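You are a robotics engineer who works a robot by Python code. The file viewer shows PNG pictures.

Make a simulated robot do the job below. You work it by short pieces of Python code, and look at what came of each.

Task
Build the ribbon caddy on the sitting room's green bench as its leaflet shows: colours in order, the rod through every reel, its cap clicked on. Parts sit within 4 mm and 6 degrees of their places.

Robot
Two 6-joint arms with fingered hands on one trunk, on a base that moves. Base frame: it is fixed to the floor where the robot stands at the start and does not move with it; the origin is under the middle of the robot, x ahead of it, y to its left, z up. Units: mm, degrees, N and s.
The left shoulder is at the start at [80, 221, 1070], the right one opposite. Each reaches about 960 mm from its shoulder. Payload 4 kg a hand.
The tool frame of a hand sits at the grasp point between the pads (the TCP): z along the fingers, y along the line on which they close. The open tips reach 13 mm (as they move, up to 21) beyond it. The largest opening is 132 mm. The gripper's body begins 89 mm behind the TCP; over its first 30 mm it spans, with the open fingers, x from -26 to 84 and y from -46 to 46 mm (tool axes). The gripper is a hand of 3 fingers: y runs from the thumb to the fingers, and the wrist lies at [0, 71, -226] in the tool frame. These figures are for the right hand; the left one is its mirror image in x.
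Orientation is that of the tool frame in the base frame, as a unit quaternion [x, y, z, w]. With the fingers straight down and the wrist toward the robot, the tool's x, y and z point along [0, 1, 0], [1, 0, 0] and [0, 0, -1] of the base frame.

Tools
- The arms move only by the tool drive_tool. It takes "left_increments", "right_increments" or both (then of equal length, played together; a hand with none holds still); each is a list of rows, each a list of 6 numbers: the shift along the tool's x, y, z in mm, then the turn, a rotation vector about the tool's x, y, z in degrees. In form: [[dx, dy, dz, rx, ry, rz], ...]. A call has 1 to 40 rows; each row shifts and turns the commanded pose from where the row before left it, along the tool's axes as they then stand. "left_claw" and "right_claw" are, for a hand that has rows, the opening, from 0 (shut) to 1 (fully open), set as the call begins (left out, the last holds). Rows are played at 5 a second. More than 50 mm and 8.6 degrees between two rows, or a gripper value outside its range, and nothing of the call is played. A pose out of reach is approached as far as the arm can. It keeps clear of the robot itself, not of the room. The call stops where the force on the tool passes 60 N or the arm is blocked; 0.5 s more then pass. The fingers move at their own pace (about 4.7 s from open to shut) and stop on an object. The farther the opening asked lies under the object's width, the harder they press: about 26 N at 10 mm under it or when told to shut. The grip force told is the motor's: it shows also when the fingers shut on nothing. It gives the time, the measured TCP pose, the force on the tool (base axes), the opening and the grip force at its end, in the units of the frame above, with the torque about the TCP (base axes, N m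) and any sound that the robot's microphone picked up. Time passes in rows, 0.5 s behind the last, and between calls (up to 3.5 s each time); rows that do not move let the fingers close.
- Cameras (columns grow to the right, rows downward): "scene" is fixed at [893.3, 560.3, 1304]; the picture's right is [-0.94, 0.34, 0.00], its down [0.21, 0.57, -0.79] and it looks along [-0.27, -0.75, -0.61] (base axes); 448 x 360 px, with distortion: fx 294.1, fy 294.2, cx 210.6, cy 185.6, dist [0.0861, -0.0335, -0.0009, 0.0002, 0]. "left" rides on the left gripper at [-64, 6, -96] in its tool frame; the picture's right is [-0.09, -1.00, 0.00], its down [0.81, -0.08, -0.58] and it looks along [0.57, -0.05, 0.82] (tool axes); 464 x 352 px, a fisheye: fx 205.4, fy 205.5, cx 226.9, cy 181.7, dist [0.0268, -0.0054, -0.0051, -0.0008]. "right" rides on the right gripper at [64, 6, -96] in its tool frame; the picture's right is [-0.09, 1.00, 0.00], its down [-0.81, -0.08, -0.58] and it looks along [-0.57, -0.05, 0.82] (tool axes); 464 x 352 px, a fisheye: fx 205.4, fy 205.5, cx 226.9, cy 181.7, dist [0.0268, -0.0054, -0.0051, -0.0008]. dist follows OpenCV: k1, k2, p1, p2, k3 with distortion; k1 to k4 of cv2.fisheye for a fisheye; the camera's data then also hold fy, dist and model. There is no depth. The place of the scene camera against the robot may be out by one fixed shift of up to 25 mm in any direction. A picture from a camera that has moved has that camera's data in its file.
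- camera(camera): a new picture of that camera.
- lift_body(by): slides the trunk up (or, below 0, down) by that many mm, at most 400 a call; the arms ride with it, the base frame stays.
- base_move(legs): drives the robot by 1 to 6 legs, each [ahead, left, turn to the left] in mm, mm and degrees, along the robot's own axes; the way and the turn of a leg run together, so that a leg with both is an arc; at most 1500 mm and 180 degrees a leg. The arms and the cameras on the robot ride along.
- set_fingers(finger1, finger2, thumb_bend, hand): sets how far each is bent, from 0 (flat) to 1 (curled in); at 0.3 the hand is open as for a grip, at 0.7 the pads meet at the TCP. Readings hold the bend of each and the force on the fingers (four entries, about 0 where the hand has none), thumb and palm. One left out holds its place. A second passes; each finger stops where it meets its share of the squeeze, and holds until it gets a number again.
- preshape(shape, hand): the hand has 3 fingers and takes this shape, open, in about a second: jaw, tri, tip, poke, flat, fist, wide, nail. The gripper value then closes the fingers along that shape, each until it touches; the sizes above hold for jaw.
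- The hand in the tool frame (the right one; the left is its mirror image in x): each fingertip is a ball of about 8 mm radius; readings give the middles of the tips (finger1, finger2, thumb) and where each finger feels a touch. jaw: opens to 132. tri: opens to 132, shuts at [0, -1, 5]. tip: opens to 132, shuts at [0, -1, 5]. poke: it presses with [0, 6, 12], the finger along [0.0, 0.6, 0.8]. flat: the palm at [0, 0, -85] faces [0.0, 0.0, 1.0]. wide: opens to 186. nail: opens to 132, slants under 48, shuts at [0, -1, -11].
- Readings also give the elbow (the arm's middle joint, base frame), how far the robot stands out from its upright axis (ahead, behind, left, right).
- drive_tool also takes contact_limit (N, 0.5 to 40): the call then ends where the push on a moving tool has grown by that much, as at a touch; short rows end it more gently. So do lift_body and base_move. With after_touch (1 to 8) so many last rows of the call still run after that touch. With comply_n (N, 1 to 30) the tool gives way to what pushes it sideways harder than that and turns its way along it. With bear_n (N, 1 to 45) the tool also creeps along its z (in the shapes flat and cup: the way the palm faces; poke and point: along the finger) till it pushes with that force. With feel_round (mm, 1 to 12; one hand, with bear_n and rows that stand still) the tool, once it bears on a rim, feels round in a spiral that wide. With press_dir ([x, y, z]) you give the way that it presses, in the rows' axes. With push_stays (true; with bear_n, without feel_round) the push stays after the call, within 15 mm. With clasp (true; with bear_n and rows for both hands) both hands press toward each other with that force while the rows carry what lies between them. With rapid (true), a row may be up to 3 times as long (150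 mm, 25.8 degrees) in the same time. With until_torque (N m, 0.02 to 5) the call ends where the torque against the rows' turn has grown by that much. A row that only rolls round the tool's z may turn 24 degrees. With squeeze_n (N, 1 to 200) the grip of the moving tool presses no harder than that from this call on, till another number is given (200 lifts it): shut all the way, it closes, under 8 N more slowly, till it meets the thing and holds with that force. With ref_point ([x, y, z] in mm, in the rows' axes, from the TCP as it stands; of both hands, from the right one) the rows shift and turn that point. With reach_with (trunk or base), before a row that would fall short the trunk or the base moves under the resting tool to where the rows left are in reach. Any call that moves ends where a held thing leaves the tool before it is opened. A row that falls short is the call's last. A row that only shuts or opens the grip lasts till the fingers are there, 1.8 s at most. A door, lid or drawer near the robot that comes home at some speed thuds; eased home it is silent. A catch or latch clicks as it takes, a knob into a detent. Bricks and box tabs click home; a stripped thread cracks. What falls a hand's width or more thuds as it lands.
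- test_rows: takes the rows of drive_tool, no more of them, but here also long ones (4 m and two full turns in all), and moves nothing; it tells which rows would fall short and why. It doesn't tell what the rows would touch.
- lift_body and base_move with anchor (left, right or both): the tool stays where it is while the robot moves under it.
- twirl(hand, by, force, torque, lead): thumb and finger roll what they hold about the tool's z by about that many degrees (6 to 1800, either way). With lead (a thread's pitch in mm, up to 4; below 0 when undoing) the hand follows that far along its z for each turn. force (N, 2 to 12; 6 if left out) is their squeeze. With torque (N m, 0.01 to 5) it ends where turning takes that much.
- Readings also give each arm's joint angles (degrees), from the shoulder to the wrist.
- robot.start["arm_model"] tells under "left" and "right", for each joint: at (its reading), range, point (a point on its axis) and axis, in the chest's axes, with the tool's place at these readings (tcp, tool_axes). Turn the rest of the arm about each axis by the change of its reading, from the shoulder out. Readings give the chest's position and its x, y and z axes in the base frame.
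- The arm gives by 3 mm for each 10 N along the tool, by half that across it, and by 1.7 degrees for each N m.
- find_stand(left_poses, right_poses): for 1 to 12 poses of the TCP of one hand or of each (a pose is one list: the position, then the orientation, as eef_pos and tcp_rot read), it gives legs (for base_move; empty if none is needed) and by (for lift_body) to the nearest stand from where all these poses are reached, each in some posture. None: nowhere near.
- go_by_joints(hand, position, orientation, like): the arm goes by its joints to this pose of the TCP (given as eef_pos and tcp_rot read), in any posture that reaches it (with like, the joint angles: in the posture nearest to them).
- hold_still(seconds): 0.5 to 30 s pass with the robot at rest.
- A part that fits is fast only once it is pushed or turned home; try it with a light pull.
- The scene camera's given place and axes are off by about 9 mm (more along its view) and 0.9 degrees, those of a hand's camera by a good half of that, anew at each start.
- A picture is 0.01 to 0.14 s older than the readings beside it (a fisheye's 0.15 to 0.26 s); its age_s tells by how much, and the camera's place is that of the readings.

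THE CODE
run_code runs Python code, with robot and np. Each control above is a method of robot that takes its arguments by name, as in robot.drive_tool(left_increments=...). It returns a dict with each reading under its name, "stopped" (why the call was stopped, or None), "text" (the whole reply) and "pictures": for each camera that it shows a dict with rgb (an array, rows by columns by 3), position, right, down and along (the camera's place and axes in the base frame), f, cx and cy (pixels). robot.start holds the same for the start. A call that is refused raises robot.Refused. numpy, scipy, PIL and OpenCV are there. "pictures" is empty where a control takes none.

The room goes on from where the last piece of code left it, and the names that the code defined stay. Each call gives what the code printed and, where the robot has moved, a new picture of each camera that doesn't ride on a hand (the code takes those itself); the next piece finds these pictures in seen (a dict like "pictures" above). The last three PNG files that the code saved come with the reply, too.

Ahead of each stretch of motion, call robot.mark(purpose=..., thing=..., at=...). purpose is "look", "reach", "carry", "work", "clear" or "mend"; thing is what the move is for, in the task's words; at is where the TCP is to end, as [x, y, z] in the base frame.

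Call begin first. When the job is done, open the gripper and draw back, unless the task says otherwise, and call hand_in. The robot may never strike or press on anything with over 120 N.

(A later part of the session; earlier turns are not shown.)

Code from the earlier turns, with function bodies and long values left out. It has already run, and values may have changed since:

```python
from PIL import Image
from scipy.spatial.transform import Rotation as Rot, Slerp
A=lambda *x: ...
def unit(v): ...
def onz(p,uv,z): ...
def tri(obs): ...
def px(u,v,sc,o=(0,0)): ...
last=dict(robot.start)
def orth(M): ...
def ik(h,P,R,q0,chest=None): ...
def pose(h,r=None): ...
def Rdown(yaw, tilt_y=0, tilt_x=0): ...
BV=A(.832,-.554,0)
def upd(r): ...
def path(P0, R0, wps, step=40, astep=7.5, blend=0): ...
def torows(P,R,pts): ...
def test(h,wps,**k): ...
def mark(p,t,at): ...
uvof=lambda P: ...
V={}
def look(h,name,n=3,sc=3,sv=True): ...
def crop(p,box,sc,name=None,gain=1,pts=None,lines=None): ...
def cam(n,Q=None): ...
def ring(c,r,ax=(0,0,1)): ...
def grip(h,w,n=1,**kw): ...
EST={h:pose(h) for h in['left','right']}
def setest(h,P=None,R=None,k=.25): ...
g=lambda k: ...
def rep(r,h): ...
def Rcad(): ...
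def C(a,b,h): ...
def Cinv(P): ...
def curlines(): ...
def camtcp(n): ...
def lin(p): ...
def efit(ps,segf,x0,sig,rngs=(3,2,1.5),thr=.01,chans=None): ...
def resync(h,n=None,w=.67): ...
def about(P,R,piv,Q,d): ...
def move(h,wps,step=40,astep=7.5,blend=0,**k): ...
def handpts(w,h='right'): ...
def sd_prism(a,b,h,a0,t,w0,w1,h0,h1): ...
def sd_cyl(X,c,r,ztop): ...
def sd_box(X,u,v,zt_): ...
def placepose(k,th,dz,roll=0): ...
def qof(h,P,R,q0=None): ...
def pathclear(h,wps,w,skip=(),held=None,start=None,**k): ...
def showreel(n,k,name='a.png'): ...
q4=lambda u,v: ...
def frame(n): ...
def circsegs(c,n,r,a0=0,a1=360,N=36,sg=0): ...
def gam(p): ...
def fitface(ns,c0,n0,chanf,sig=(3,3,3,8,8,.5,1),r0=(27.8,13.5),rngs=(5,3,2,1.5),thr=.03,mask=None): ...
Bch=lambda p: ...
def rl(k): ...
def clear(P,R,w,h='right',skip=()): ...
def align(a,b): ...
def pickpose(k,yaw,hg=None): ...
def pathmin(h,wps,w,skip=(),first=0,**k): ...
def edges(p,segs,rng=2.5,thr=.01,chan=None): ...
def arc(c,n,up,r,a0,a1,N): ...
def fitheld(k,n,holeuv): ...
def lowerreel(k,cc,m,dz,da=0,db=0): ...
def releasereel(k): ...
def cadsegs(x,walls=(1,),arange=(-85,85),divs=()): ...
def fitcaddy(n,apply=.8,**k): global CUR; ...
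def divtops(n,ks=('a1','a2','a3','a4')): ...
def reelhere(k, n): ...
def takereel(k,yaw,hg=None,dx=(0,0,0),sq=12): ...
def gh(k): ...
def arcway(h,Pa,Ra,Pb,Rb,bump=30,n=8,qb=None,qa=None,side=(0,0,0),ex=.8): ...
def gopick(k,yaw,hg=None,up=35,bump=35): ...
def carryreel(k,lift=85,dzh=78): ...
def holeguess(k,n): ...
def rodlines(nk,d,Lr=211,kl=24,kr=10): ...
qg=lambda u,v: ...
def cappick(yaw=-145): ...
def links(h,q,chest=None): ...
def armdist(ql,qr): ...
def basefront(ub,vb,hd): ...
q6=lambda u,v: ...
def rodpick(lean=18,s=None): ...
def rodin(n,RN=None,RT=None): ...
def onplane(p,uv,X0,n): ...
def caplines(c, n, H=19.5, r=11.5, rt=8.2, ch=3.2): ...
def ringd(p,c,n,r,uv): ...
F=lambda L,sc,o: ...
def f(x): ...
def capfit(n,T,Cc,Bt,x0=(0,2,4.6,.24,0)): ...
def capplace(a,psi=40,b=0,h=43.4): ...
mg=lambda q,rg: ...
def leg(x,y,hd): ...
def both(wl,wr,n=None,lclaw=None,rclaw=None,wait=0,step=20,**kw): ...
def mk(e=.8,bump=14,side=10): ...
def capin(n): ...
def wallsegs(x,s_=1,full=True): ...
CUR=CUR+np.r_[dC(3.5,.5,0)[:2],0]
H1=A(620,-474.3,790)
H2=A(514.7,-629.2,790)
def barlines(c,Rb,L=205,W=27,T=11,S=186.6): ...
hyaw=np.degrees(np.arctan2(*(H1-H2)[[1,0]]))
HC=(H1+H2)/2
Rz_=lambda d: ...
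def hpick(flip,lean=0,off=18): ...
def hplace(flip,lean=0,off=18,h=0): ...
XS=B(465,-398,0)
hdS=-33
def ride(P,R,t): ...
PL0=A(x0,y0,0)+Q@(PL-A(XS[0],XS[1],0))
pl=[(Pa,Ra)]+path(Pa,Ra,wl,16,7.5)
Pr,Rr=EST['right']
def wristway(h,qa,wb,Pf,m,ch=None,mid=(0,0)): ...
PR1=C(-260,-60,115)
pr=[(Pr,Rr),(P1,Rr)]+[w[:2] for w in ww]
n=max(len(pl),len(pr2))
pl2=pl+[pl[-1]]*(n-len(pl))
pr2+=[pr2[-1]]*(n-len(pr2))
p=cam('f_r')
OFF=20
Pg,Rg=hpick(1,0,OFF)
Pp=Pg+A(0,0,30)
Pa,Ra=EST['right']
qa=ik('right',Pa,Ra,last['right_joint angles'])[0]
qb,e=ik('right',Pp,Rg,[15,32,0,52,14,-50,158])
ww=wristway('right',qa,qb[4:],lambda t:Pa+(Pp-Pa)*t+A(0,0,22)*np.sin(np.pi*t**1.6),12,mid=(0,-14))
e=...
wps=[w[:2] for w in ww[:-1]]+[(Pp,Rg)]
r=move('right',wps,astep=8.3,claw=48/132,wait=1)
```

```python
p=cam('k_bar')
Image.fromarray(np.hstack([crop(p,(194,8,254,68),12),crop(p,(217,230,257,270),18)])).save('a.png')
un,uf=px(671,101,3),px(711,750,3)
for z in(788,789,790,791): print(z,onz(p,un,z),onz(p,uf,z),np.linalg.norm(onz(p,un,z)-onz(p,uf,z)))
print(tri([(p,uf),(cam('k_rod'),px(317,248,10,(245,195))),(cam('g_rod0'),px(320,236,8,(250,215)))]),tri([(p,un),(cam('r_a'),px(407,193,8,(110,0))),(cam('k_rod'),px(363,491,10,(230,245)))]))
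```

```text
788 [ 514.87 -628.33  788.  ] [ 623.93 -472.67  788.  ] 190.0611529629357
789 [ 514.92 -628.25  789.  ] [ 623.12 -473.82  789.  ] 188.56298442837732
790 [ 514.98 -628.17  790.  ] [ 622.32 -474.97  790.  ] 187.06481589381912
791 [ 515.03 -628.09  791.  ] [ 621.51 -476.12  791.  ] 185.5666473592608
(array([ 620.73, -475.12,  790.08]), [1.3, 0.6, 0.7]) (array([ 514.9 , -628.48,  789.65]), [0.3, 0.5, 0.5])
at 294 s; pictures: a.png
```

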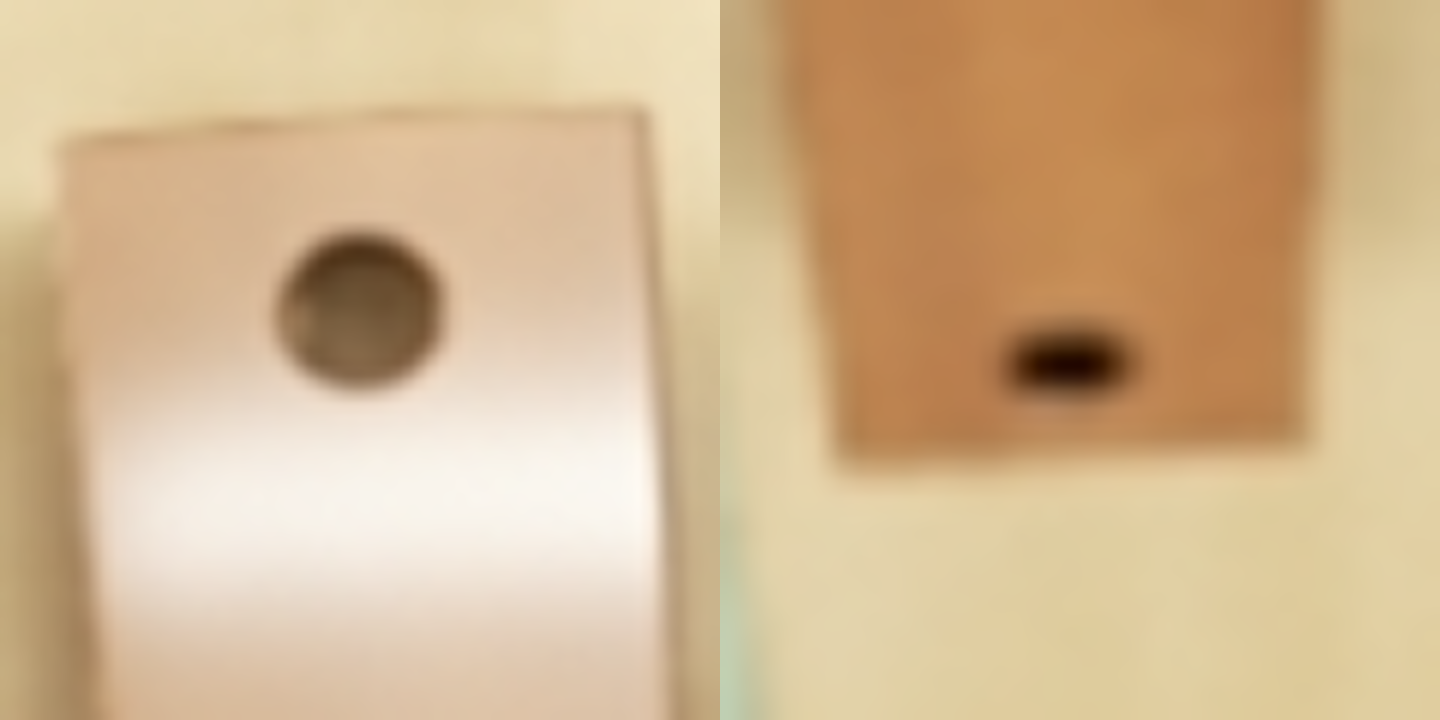

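```python
d=EST['right'][0]-camtcp('k_bar')
H2=onz(p,px(360,311,12,(194,8)),790.3)+d;H1=onz(p,px(1068-720,362,18,(217,230)),790.3)+d
hyaw=np.degrees(np.arctan2(*(H1-H2)[[1,0]]));HC=(H1+H2)/2;print(hyaw,HC)
Pg,Rg=hpick(1,0,OFF);Pg=Pg+Rg[:,1]*.5
r=move('right',[(Pg,Rg)],step=12,contact_limit=4,wait=1)
look('right','g_bar0',n=3,sv=False);resync('right','g_bar0')
crop(cam('g_bar0'),(100,0,380,320),3,'a.png',gain=1.2,lines=barlines(HC,Rz_(hyaw),207,27.2,10))
P,R=EST['right'];e=R.T@(HC-P);print(e)
if not r['stopped'] and abs(e[1]+.5)<1.6 and abs(e[2]+1)<1.6:
    r=grip('right',0,1,squeeze_n=30);print(r.get('right_touch'))
    look('right','g_bar',n=4,sv=False)
    crop(cam('g_bar'),(100,0,380,320),3,'b.png',gain=1.2,lines=barlines(HC,Rz_(hyaw),207,27.2,10))
```

```text
54.69673666869451 [ 567.99 -550.99  790.05]
right stop: - t 295.4 P [ 554.6 -566.7  787.5] F [-0.3, 0.1, -0.8] T [-0.02, 0.01, -0.02] w 48.3 ff [0.0, 0.1, 0.1, 0.1, 0.0, 0.1] q [17.5, 28.8, 0.0, 55.1, 13.7, -45.6, 158.9]
    off [-1.42  0.32 -1.55] [ 0.05 -0.1  -0.03]
[-20.31  -1.43  -1.64]
right stop: - t 297.3 P [ 554.5 -566.7  787.3] F [-0.1, 0.02, 0.08] T [-0.02, -0.01, -0.02] w 24.1 ff [12.5, 14.0, 0.0, 0.1, 26.3, 0.0] q [17.6, 28.8, 0.0, 55.1, 13.7, -45.5, 158.9]
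    {'right_touch': [[10.8, 12.9, 5.4], [-12.0, 13.4, 5.3], [-0.4, -15.1, 2.8]]}
[[12.2, 18.8, 5.5], [-12.0, 18.7, 4.7], [-0.4, -19.8, 2.4]] [0.64, 0.64, 0.62]
[[10.8, 12.9, 5.4], [-12.0, 13.4, 5.3], [-0.4, -15.1, 2.8]]
at 297 s; pictures: scene, a.png, b.png
```

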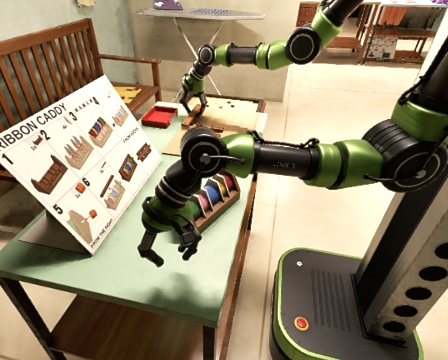

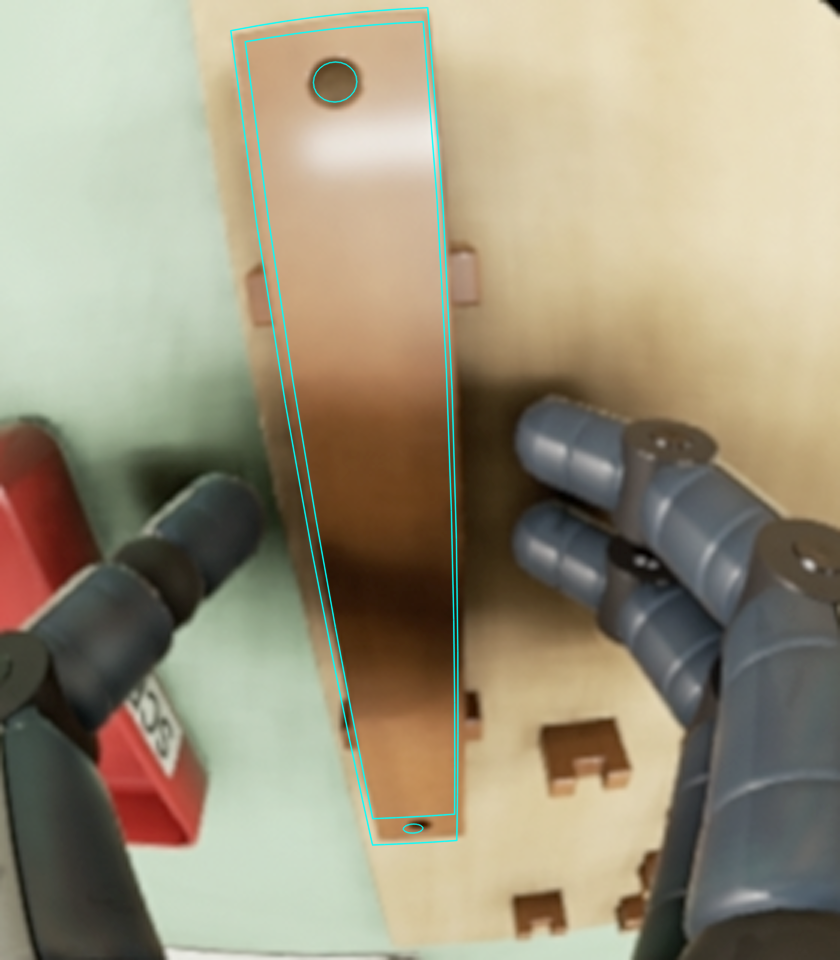

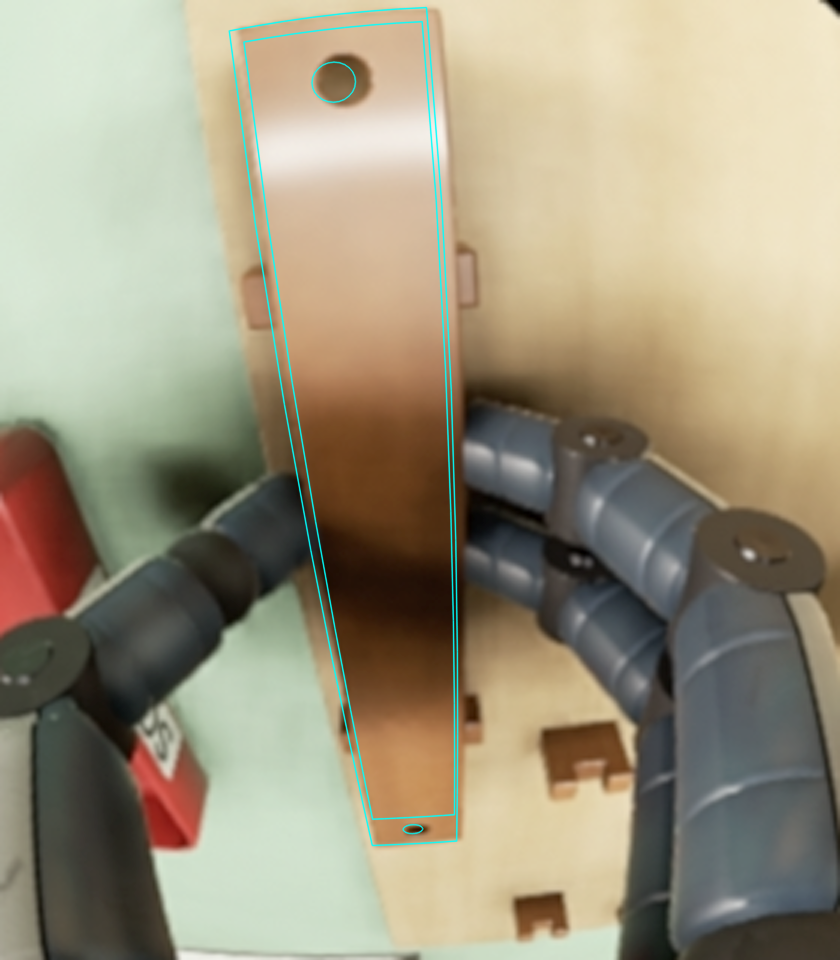

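```python
P0,R0=EST['right'];BN=A(73.2,-.2,-2.2);BF=A(-113.4,-1.2,-2)
Rp=Rdown(CUR[2]-90);Pp=C(-1,0,99+10+14)-Rp@(BN+BF)/2
P1=P0+A(0,0,28);qa=ik('right',P1,R0,last['right_joint angles'])[0];qb,e=ik('right',Pp,Rp,[-38,40,0,50,37,-108,69]);print(qb,e)
ww=wristway('right',qa,qb[4:],lambda t:P1+(Pp-P1)*t+(A(0,0,36)-BV*40)*np.sin(np.pi*t),12,mid=(4,-24))
for p_,r_,q,e in ww:
    e1=p_+r_@A(85,0,8);e2=p_+r_@A(-125,0,8)
    print(uvof(p_).round(),q.round(),round(e),r_[:,2].round(2),uvof(e1).round(),uvof(e2).round(),Cinv(e1).round(),Cinv(e2).round(),round(armdist(last['left_joint angles'],q)))
wps=[(P1,R0)]+[w[:2] for w in ww[:-1]]+[(Pp,Rp)];pathmin('right',wps,25,skip=('rod',));t=test('right',wps)
```

```text
[ -37.58   40.73    0.     49.95   36.96 -107.46   69.24] 1.8113995144573654e-13
[797. 262. 831.] [ 14.  25.   0.  69.  16. -61. 153.] 0 [-0.06  0.03 -1.  ] [880. 277. 823.] [674. 239. 823.] [-463. -412.   63.] [-291. -291.   62.] 442
[749. 237. 845.] [ 10.  23.   0.  75.  19. -72. 145.] 0 [-0.13  0.04 -0.99] [827. 271. 836.] [635. 185. 839.] [-417. -384.   75.] [-278. -226.   79.] 442
[701. 214. 858.] [  6.  21.   0.  79.  22. -81. 137.] 0 [-0.2   0.03 -0.98] [768. 266. 846.] [605. 134. 856.] [-365. -355.   86.] [-272. -167.   95.] 442
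[653. 192. 869.] [  0.  21.   0.  82.  24. -90. 130.] 0 [-0.24 -0.01 -0.97] [704. 259. 855.] [582.  89. 872.] [-309. -322.   94.] [-270. -117.  111.] 442
[606. 173. 878.] [ -5.  21.   0.  84.  27. -97. 122.] 0 [-0.25 -0.05 -0.97] [635. 251. 861.] [565.  54. 884.] [-251. -286.  101.] [-270.  -78.  124.] 442
[558. 156. 885.] [ -11.   21.    0.   85.   29. -103.  115.] 0 [-0.23 -0.1  -0.97] [565. 239. 867.] [551.  31. 893.] [-192. -246.  106.] [-266.  -51.  132.] 435
[510. 142. 889.] [ -17.   22.    0.   84.   31. -107.  107.] 0 [-0.19 -0.14 -0.97] [496. 225. 871.] [535.  20. 897.] [-135. -203.  110.] [-257.  -34.  136.] 382
[462. 131. 891.] [ -22.   23.    0.   83.   32. -109.  100.] 0 [-0.12 -0.15 -0.98] [428. 208. 875.] [515.  18. 896.] [ -81. -160.  114.] [-239.  -24.  135.] 334
[414. 122. 891.] [ -27.   25.    0.   80.   34. -110.   92.] 0 [-0.05 -0.13 -0.99] [365. 191. 878.] [490.  23. 891.] [ -30. -118.  117.] [-215.  -18.  130.] 290
[367. 115. 889.] [ -31.   27.    0.   75.   35. -110.   84.] 0 [ 0.01 -0.1  -0.99] [305. 173. 879.] [459.  31. 883.] [ 17. -77. 119.] [-183.  -13.  122.] 248
[319. 110. 885.] [ -34.   31.    0.   67.   36. -109.   77.] 0 [ 0.05 -0.05 -1.  ] [248. 157. 879.] [424.  42. 875.] [ 62. -38. 119.] [-146.   -8.  114.] 210
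[271. 105. 882.] [ -38.   41.    0.   50.   37. -107.   69.] 0 [ 0.  0. -1.] [194. 141. 874.] [384.  53. 874.] [104.  -1. 113.] [-106.   -1.  113.] 169
clearance [38, 45, 52, 57, 60, 65, 69, 70, 72, 76, 80, 83, 89, 96, 102, 95, 75, 58, 43, 28, 27, 27, 22] (22.2, 'a3') other hand 40
23 rows: every row is in reach
right fingertips at the last pose, as now bent (base frame): [[742.0, 5.0, 877.0], [721.0, -8.0, 877.0], [712.0, 31.0, 879.0]]
at 297 s; pictures: scene
```

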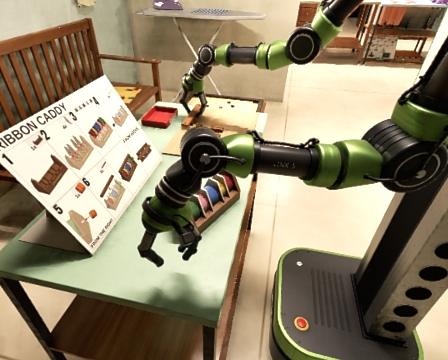

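```python
mark('carry','handle',C(20,0,95))
r=move('right',wps,step=30,astep=7.5,blend=12,wait=2)
look('right','p_bar',n=6,sv=False);resync('right','p_bar')
def barin(n,BN_=None,BF_=None):
    P=camtcp(n);R=V[n]['R'];a=P+R@(BN if BN_ is None else BN_);b=P+R@(BF if BF_ is None else BF_);x=unit(a-b);y=unit(np.cross(-R[:,2],x));return (a+b)/2,np.c_[x,y,np.cross(x,y)]
pinl=lambda:[ring(C(s_*93.3,0,h),3,A(0,0,1)) for s_ in(1,-1) for h in(87,99)]
crop(cam('p_bar'),(0,0,464,352),3,'a.png',gain=1.3)
crop(cam('p_bar'),(100,0,380,320),4,'b.png',gain=1.3,lines=barlines(*barin('p_bar'),207,27.2,10)[:1]+curlines()+pinl())
look('left','p_l',n=4,sv=False);crop(cam('p_l'),(0,170,232,352),6,'c.png',gain=1.3,lines=pinl())
print(Cinv(EST['right'][0]),Cinv(camtcp('p_bar')))
```

```text
right stop: - t 302.8 P [722.   14.5 881.5] F [0.04, 0.52, -1.02] T [0.04, -0.03, 0.04] w 24.1 ff [13.0, 13.2, 0.0, 0.0, 26.0, 0.0] q [-38.1, 40.3, 0.0, 51.1, 37.1, -107.7, 69.9]
    {'right_touch': [[11.5, 13.5, 4.6], [-11.9, 12.5, 4.6], [0.2, -14.9, 3.0]]}
    off [ 0.83  2.33 -0.1 ] [-0.  -0.   0.2]
[ 20.72   0.57 120.89] [ 21.54   1.17 121.  ]
at 303 s; pictures: scene, a.png, b.png, c.png
```

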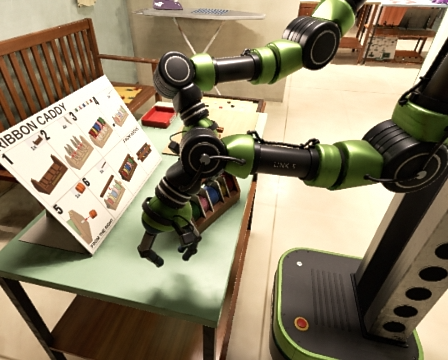

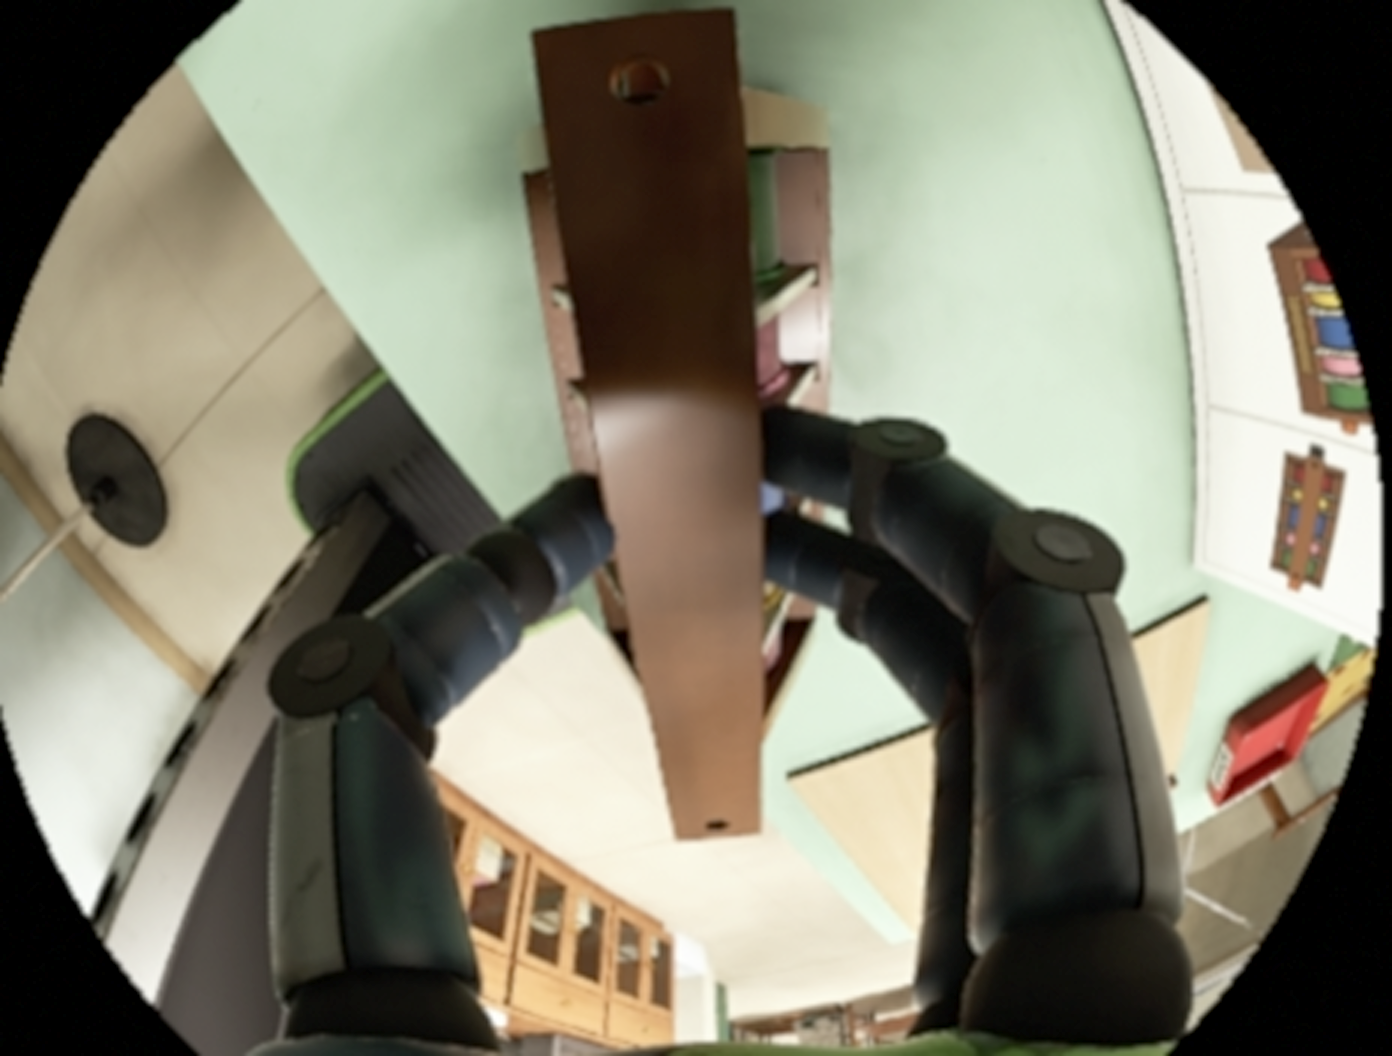

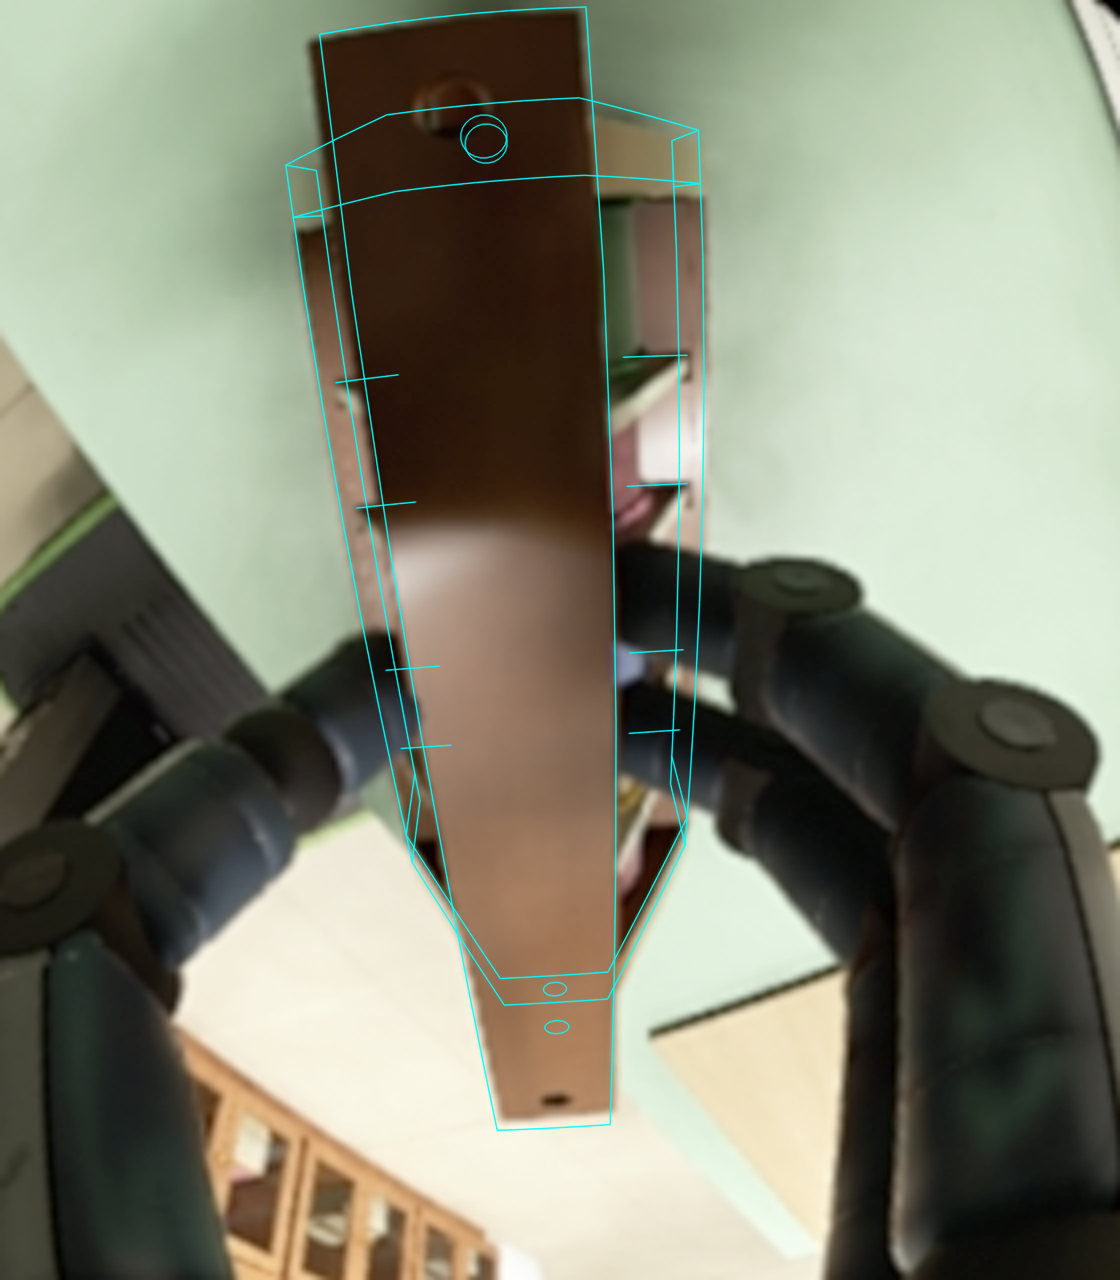

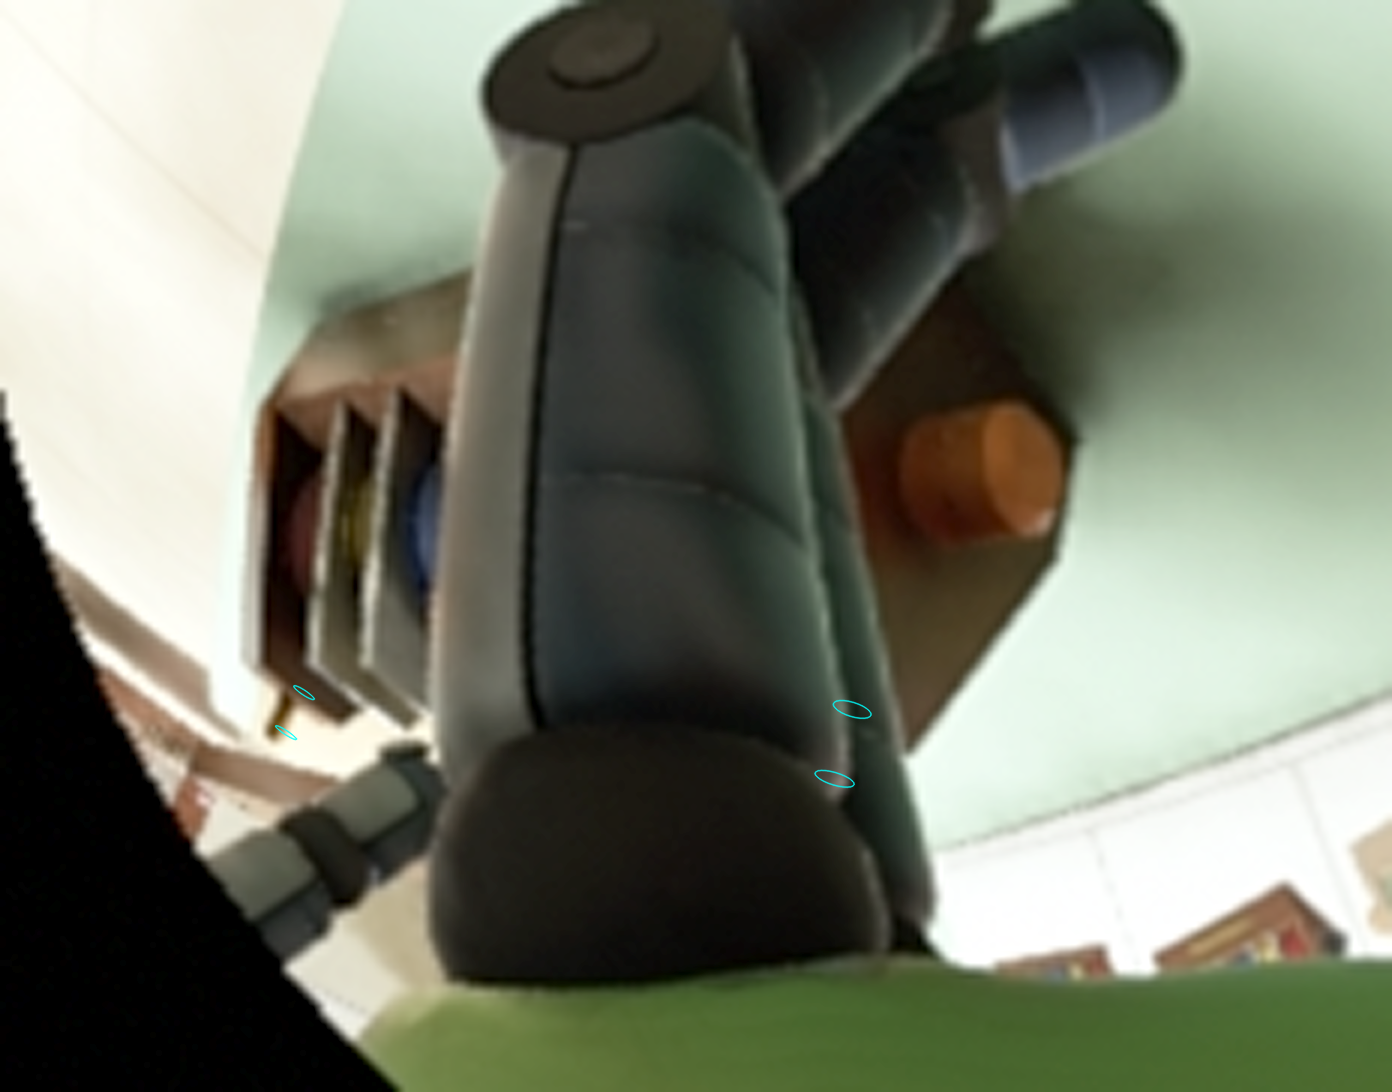

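```python
def barsegs(c,Rb,L,W,full=False,holes=True):
    f=lambda a,b,h=0:c+Rb@A(a,b,h);S=[]
    for sb in(1,-1):
        S.append((f(L/2-4,sb*W/2),f(48,sb*W/2),20,Rb@A(0,-sb,0),0));S.append((f(-15,sb*W/2),f(-L/2+8,sb*W/2),16,Rb@A(0,-sb,0),0))
        S.append((f(sb*L/2,-W/2+3),f(sb*L/2,W/2-3),12,Rb@A(-sb,0,0),0))
    return S
for n in('k_bar','g_bar0'):
    p=cam(n);d=camtcp(n)-V[n]['P']
    x,e,E=efit([p],[lambda x:barsegs(HC+A(x[0],x[1],x[2]),Rz_(hyaw+180+x[3]),x[4],x[5])],[0,0,0,0,207,27.2],[3,3,.01,2,3,1],(4,2,1.5),.02,[lin(p)]);print(n,x,e,len(E[0]))
look('right','p_bar',n=16,sv=False)
im=[crop(cam(n),(195,8,235,48),14,gain=g_) for n,g_ in(('g_bar0',1.3),('g_bar',1.3),('p_bar',3))]
im2=[crop(cam(n),(219,250,259,290),14) for n in('g_bar0','g_bar','p_bar')]
Image.fromarray(np.vstack([np.hstack(im),np.hstack(im2)])).save('a.png')
```

```text
k_bar [  0.98  -0.69   0.     0.04 207.27  26.99] 0.33541575122493594 95
g_bar0 [ -1.45  -0.3   -0.     0.75 203.86  26.99] 0.3047192010749857 94
at 303 s; pictures: a.png
```

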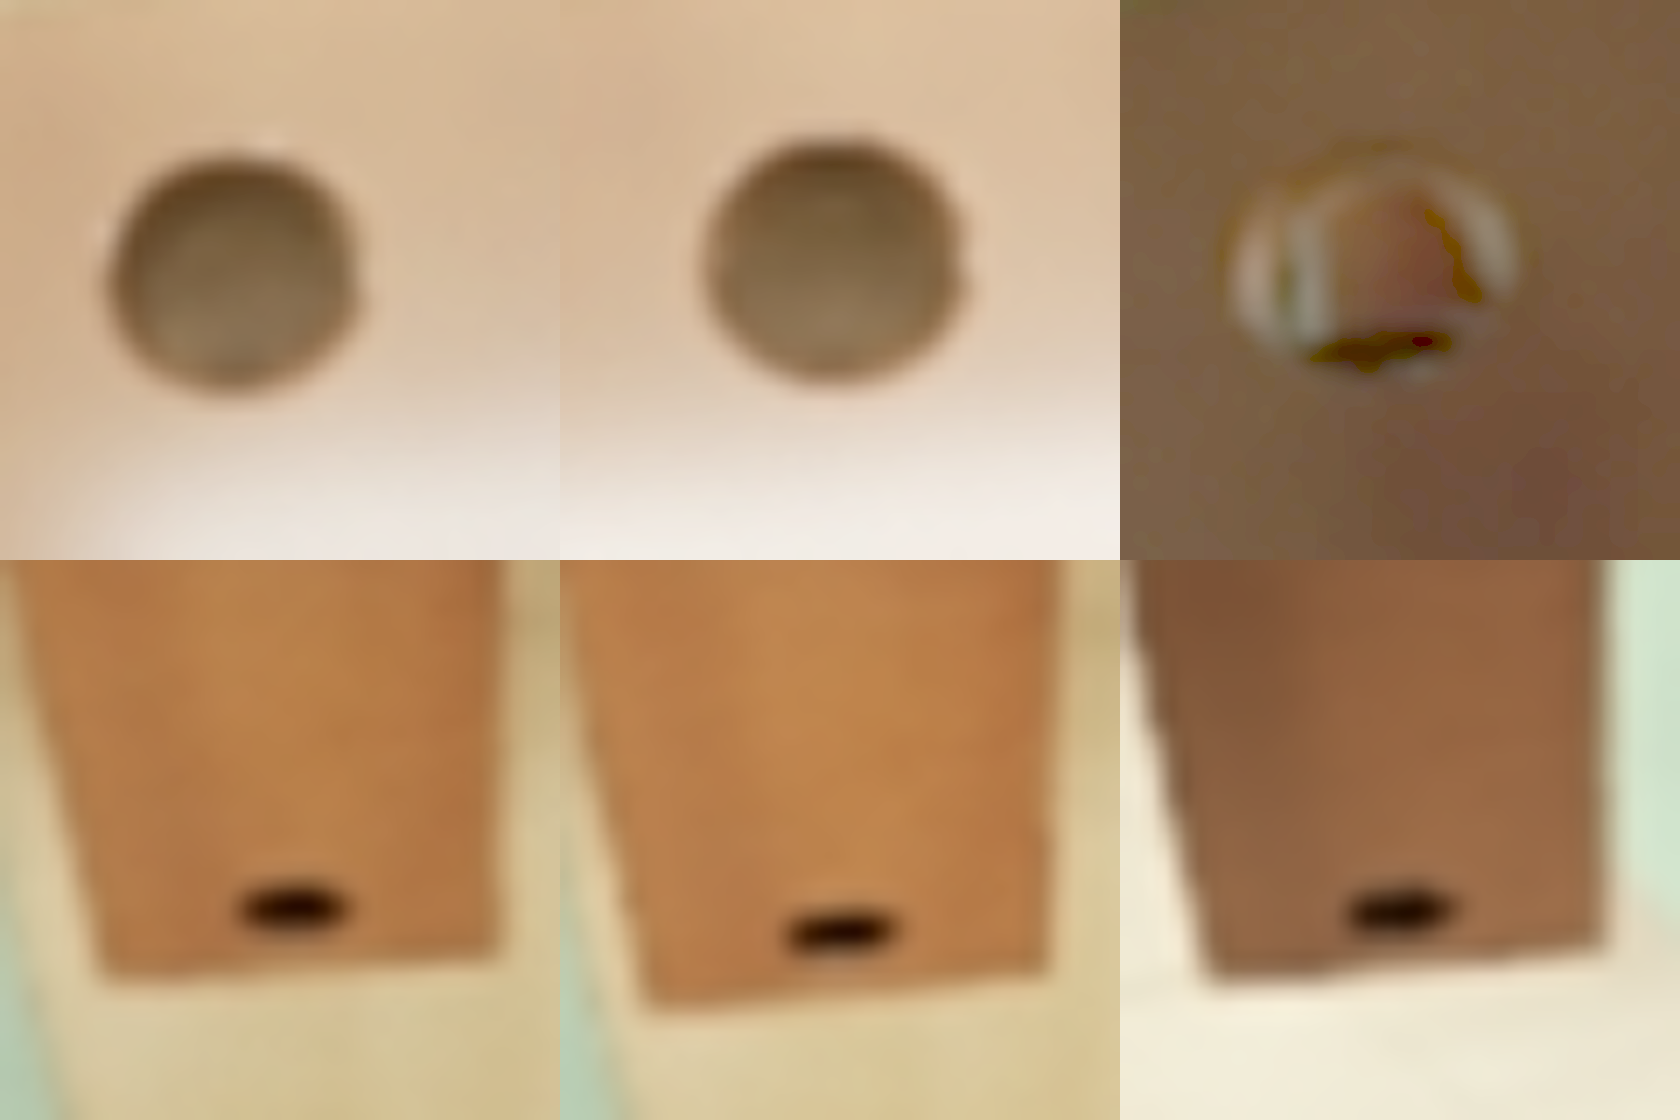

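```python
rv=lambda v:Rot.from_rotvec(v,degrees=True).as_matrix()
def cadpose(x): return C(x[0],x[1],x[2]),Rcad()@rv(x[3:6])
def cadsegs2(x):
    o,Rm=cadpose(x);f=lambda a,b,h:o+Rm@A(a,b,h);S=[];L=g('L');T=g('T');Wd=g('W');Wt=g('Wt');Hw=g('Hw');Hs=g('Hs')
    sl=lambda a,t,sb:f(a,sb*(Wd+(Wt-Wd)*t),Hs+(Hw-Hs)*t)
    for sb in(1,-1):
        S.append((f(85,sb*Wd,Hs),f(8 if sb<0 else -5,sb*Wd,Hs),28,Rm@A(0,-sb,0),0))
        tm=.62 if sb<0 else .22
        for a in(L,L-T): S.append((sl(a,.06,sb),sl(a,tm,sb),12 if sb<0 else 5,Rm@A(1,0,0),0))
        S.append((sl(-L,.03,sb),sl(-L,.8 if sb<0 else .4,sb),14 if sb<0 else 10,Rm@A(0,-sb,0),0))
    return S
XB=A(-20,-1.5,-1.5,0,0,0);XC=A(-3.3,-1,0,0,0,0)
def fitboth(n,show=True):
    global XB,XC
    p=cam(n);P=camtcp(n);R=V[n]['R'];ch=(p['rgb']/255.).astype(np.float32)**1.6
    bp=lambda x:(P+R@A(x[:3]),R@rv(x[3:6])@np.diag([1,-1,-1]))
    XB,e,E=efit([p],[lambda x:barsegs(*bp(x),206.6,27.0)],XB,[3,3,1.5,4,2,2],(4,2,1.5),.02,[ch]);print('bar',XB,round(e,2),len(E[0]))
    x0=XC.copy();x0[2:5]=[1,0,0]
    XC,e,E2=efit([p],[cadsegs2],x0,[4,4,1,.25,.25,2],(3,2,1.5),.02,[ch]);print('cad',XC,round(e,2),len(E2[0]))
    c,Rb=bp(XB);o,Rm=cadpose(XC)
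    print('holes (bottom) in caddy frame',[Rm.T@(c+Rb@A(s_*93.3,0,-10)-o) for s_ in(1,-1)],'rot',Rot.from_matrix(Rm.T@Rb).as_rotvec(degrees=True))
    if show: crop(p,(150,0,320,300),4,'b.png',gain=1.6,lines=barlines(c,Rb,206.6,27,10)+[[s[0],s[1]] for s in cadsegs2(XC)]+[ring(o+Rm@A(s_*93.3,0,99),2.2,A(0,0,1)) for s_ in(1,-1)])
    return c,Rb,o,Rm
c,Rb,o,Rm=fitboth('p_bar')
```

```text
bar [-21.08  -0.54  -2.58   2.06   1.97  -0.25] 0.28 93
cad [-2.8  -0.21  2.36 -0.19 -0.16 -0.21] 0.23 90
holes (bottom) in caddy frame [array([ 97.16,   2.86, 114.18]), array([-89.34,   0.85, 108.26])] rot [ 2.26 -1.81  0.65]
at 303 s; pictures: b.png
```

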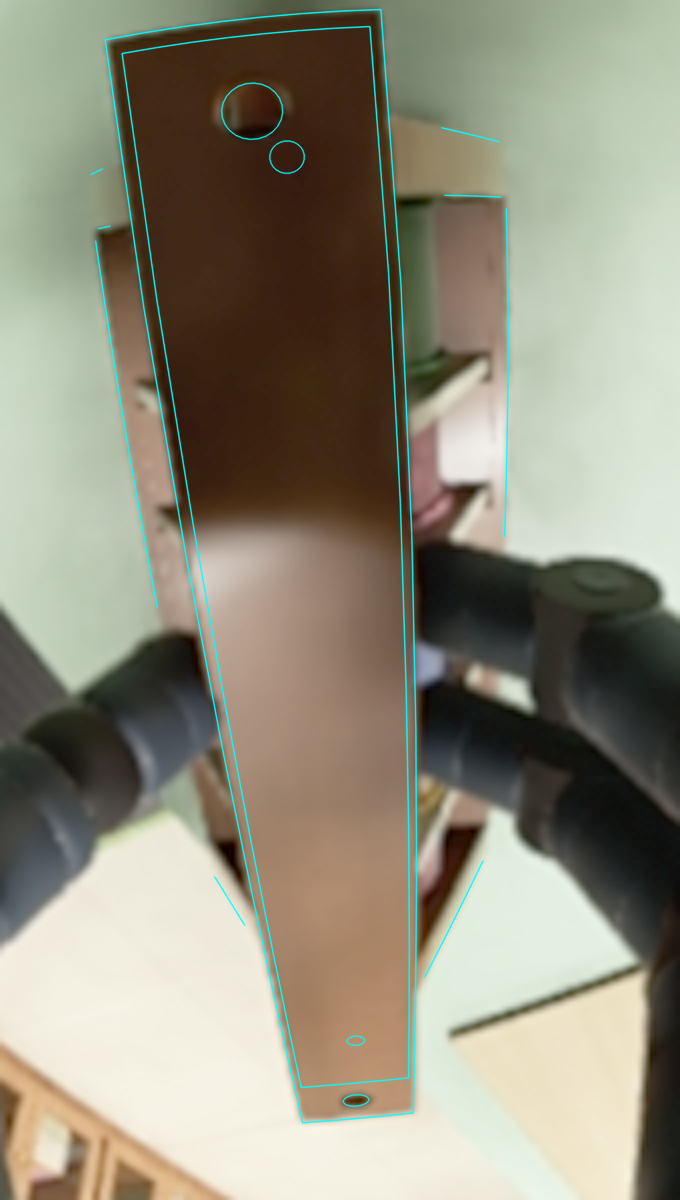

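```python
def barcorr(c,Rb,o,Rm,h,pitchbias=.4):
    Q=Rm@rv([0,-pitchbias,0])@Rb.T;piv=c+Rb@A(0,0,-10);return about(*EST['right'],piv,Q,o+Rm@A(0,0,h)-piv)
Pn,Rn=barcorr(c,Rb,o,Rm,102.5)
print(ik('right',Pn,Rn,last['right_joint angles']))
r=move('right',[(Pn,Rn)],step=3,contact_limit=2,wait=2)
look('right','p_bar2',n=16,sv=False)
c,Rb,o,Rm=fitboth('p_bar2')
p=cam('p_bar2');bb=(195,8,235,48)
look('left','p_l2',n=8,sv=False)
Image.fromarray(np.hstack([crop(p,bb,14,gain=3),crop(p,bb,14,gain=3,lines=[ring(o+Rm@A(93.3,0,99),2.2,A(0,0,1)),ring(c+Rb@A(93.3,0,0),3.7,A(0,0,1)),ring(c+Rb@A(93.3,0,-10),3.7,A(0,0,1))]),crop(cam('p_l2'),(26,270,66,310),14)])).save('a.png')
```

```text
(array([ -38.39,   40.33,    0.  ,   49.5 ,   34.6 , -106.16,   70.02]), np.float64(3.726804753172825e-12))
right stop: - t 304.8 P [720.8  10.2 871.9] F [-0.06, 0.29, -0.54] T [-0.01, 0.0, 0.01] w 24.1 ff [13.0, 13.1, 0.0, 0.0, 26.0, 0.1] q [-38.5, 39.9, 0.0, 50.6, 34.7, -106.3, 70.6]
    {'right_touch': [[11.0, 13.2, 4.6], [-11.8, 13.4, 4.2], [0.8, -15.4, 3.0]]}
    off [ 1.14 -0.39 -0.53] [ 0.12  0.09 -0.17]
bar [-20.85  -0.38  -2.36   1.97   2.08  -0.18] 0.25 81
cad [-1.91 -0.64  0.81 -0.   -2.05 -0.15] 0.4 111
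holes (bottom) in caddy frame [array([ 95.23,  -1.35, 102.12]), array([-91.31,  -0.08, 106.65])] rot [-0.14  1.39 -0.39]
at 305 s; pictures: scene, b.png, a.png
```

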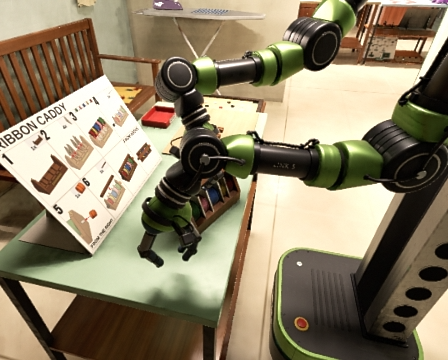

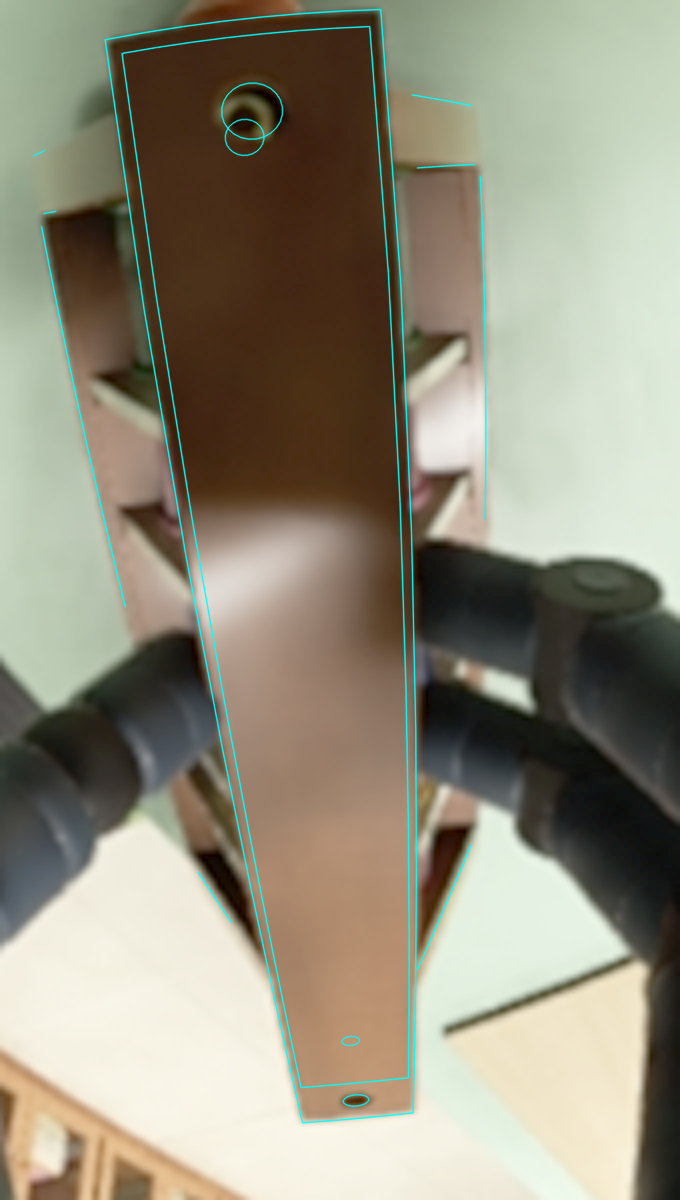

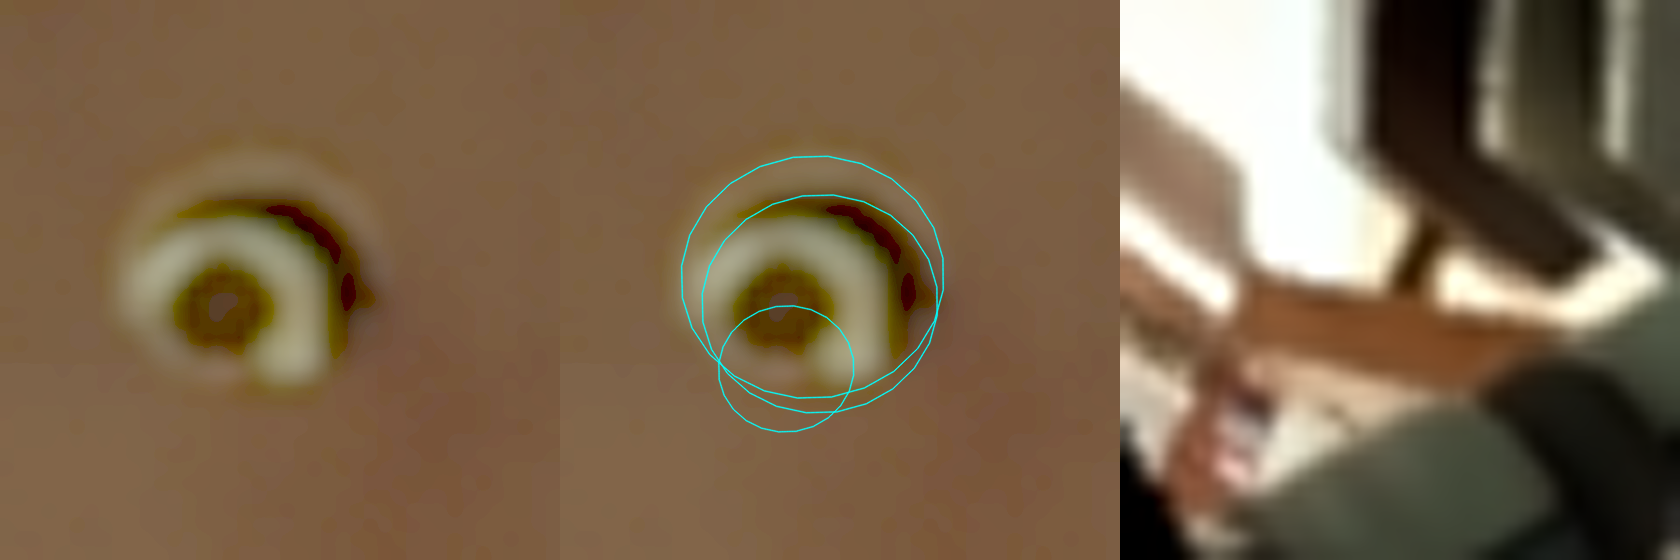

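```python
p=cam('p_bar2');ch=(p['rgb']/255.).astype(np.float32)**1.6
pin=onz(p,px(222,307,14,bb[:2]),g('zt')+100.5);print(Cinv(pin))
def cadsegs3(x):
    o,Rm=cadpose(x);f=lambda a,b,h:o+Rm@A(a,b,h);S=[];L=g('L');T=g('T');Wd=g('W');Wt=g('Wt');Hw=g('Hw');Hs=g('Hs')
    sl=lambda a,t,sb:f(a,sb*(Wd+(Wt-Wd)*t),Hs+(Hw-Hs)*t)
    for sb in(1,-1):
        S.append((f(85,sb*Wd,Hs),f(12,sb*Wd,Hs),28,Rm@A(0,-sb,0),0))
        S.append((sl(L-T,.06,sb),sl(L-T,.55,sb),10,Rm@A(1,0,0),0))
        S.append((sl(-L,.05,sb),sl(-L,.65,sb),14,Rm@A(0,-sb,0),0))
    return S
XC,e,E2=efit([p],[cadsegs3],[Cinv(pin)[0]-93.3,-.5,1.5,0,0,-.2],[2,2,1,.3,.3,1],(2,1.5,1.2),.02,[ch]);print(XC,e,len(E2[0]))
o,Rm=cadpose(XC);print([Rm.T@(c+Rb@A(s_*93.3,0,-10)-o) for s_ in(1,-1)],Rot.from_matrix(Rm.T@Rb).as_rotvec(degrees=True),Rm.T@(pin-o))
b3=(190,195,280,290)
Image.fromarray(np.hstack([crop(p,b3,9,gain=1.3),crop(p,b3,9,gain=1.3,lines=barlines(c,Rb,206.6,27,10)+[[s[0],s[1]] for s in cadsegs3(XC)]+[ring(o+Rm@A(-93.3,0,99),2.2,A(0,0,1)),ring(c+Rb@A(-93.3,0,-10),3.7,A(0,0,1))])])).save('a.png')
```

```text
[ 90.17  -0.94 100.5 ]
[-1.88 -0.52  1.32 -0.23 -1.91 -0.34] 0.31607984914646253 94
[array([ 94.94,  -1.59, 101.84]), array([-91.61,  -0.93, 105.91])] [ 0.09  1.25 -0.2 ] [95.31 -0.27 96.06]
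at 305 s; pictures: a.png
```

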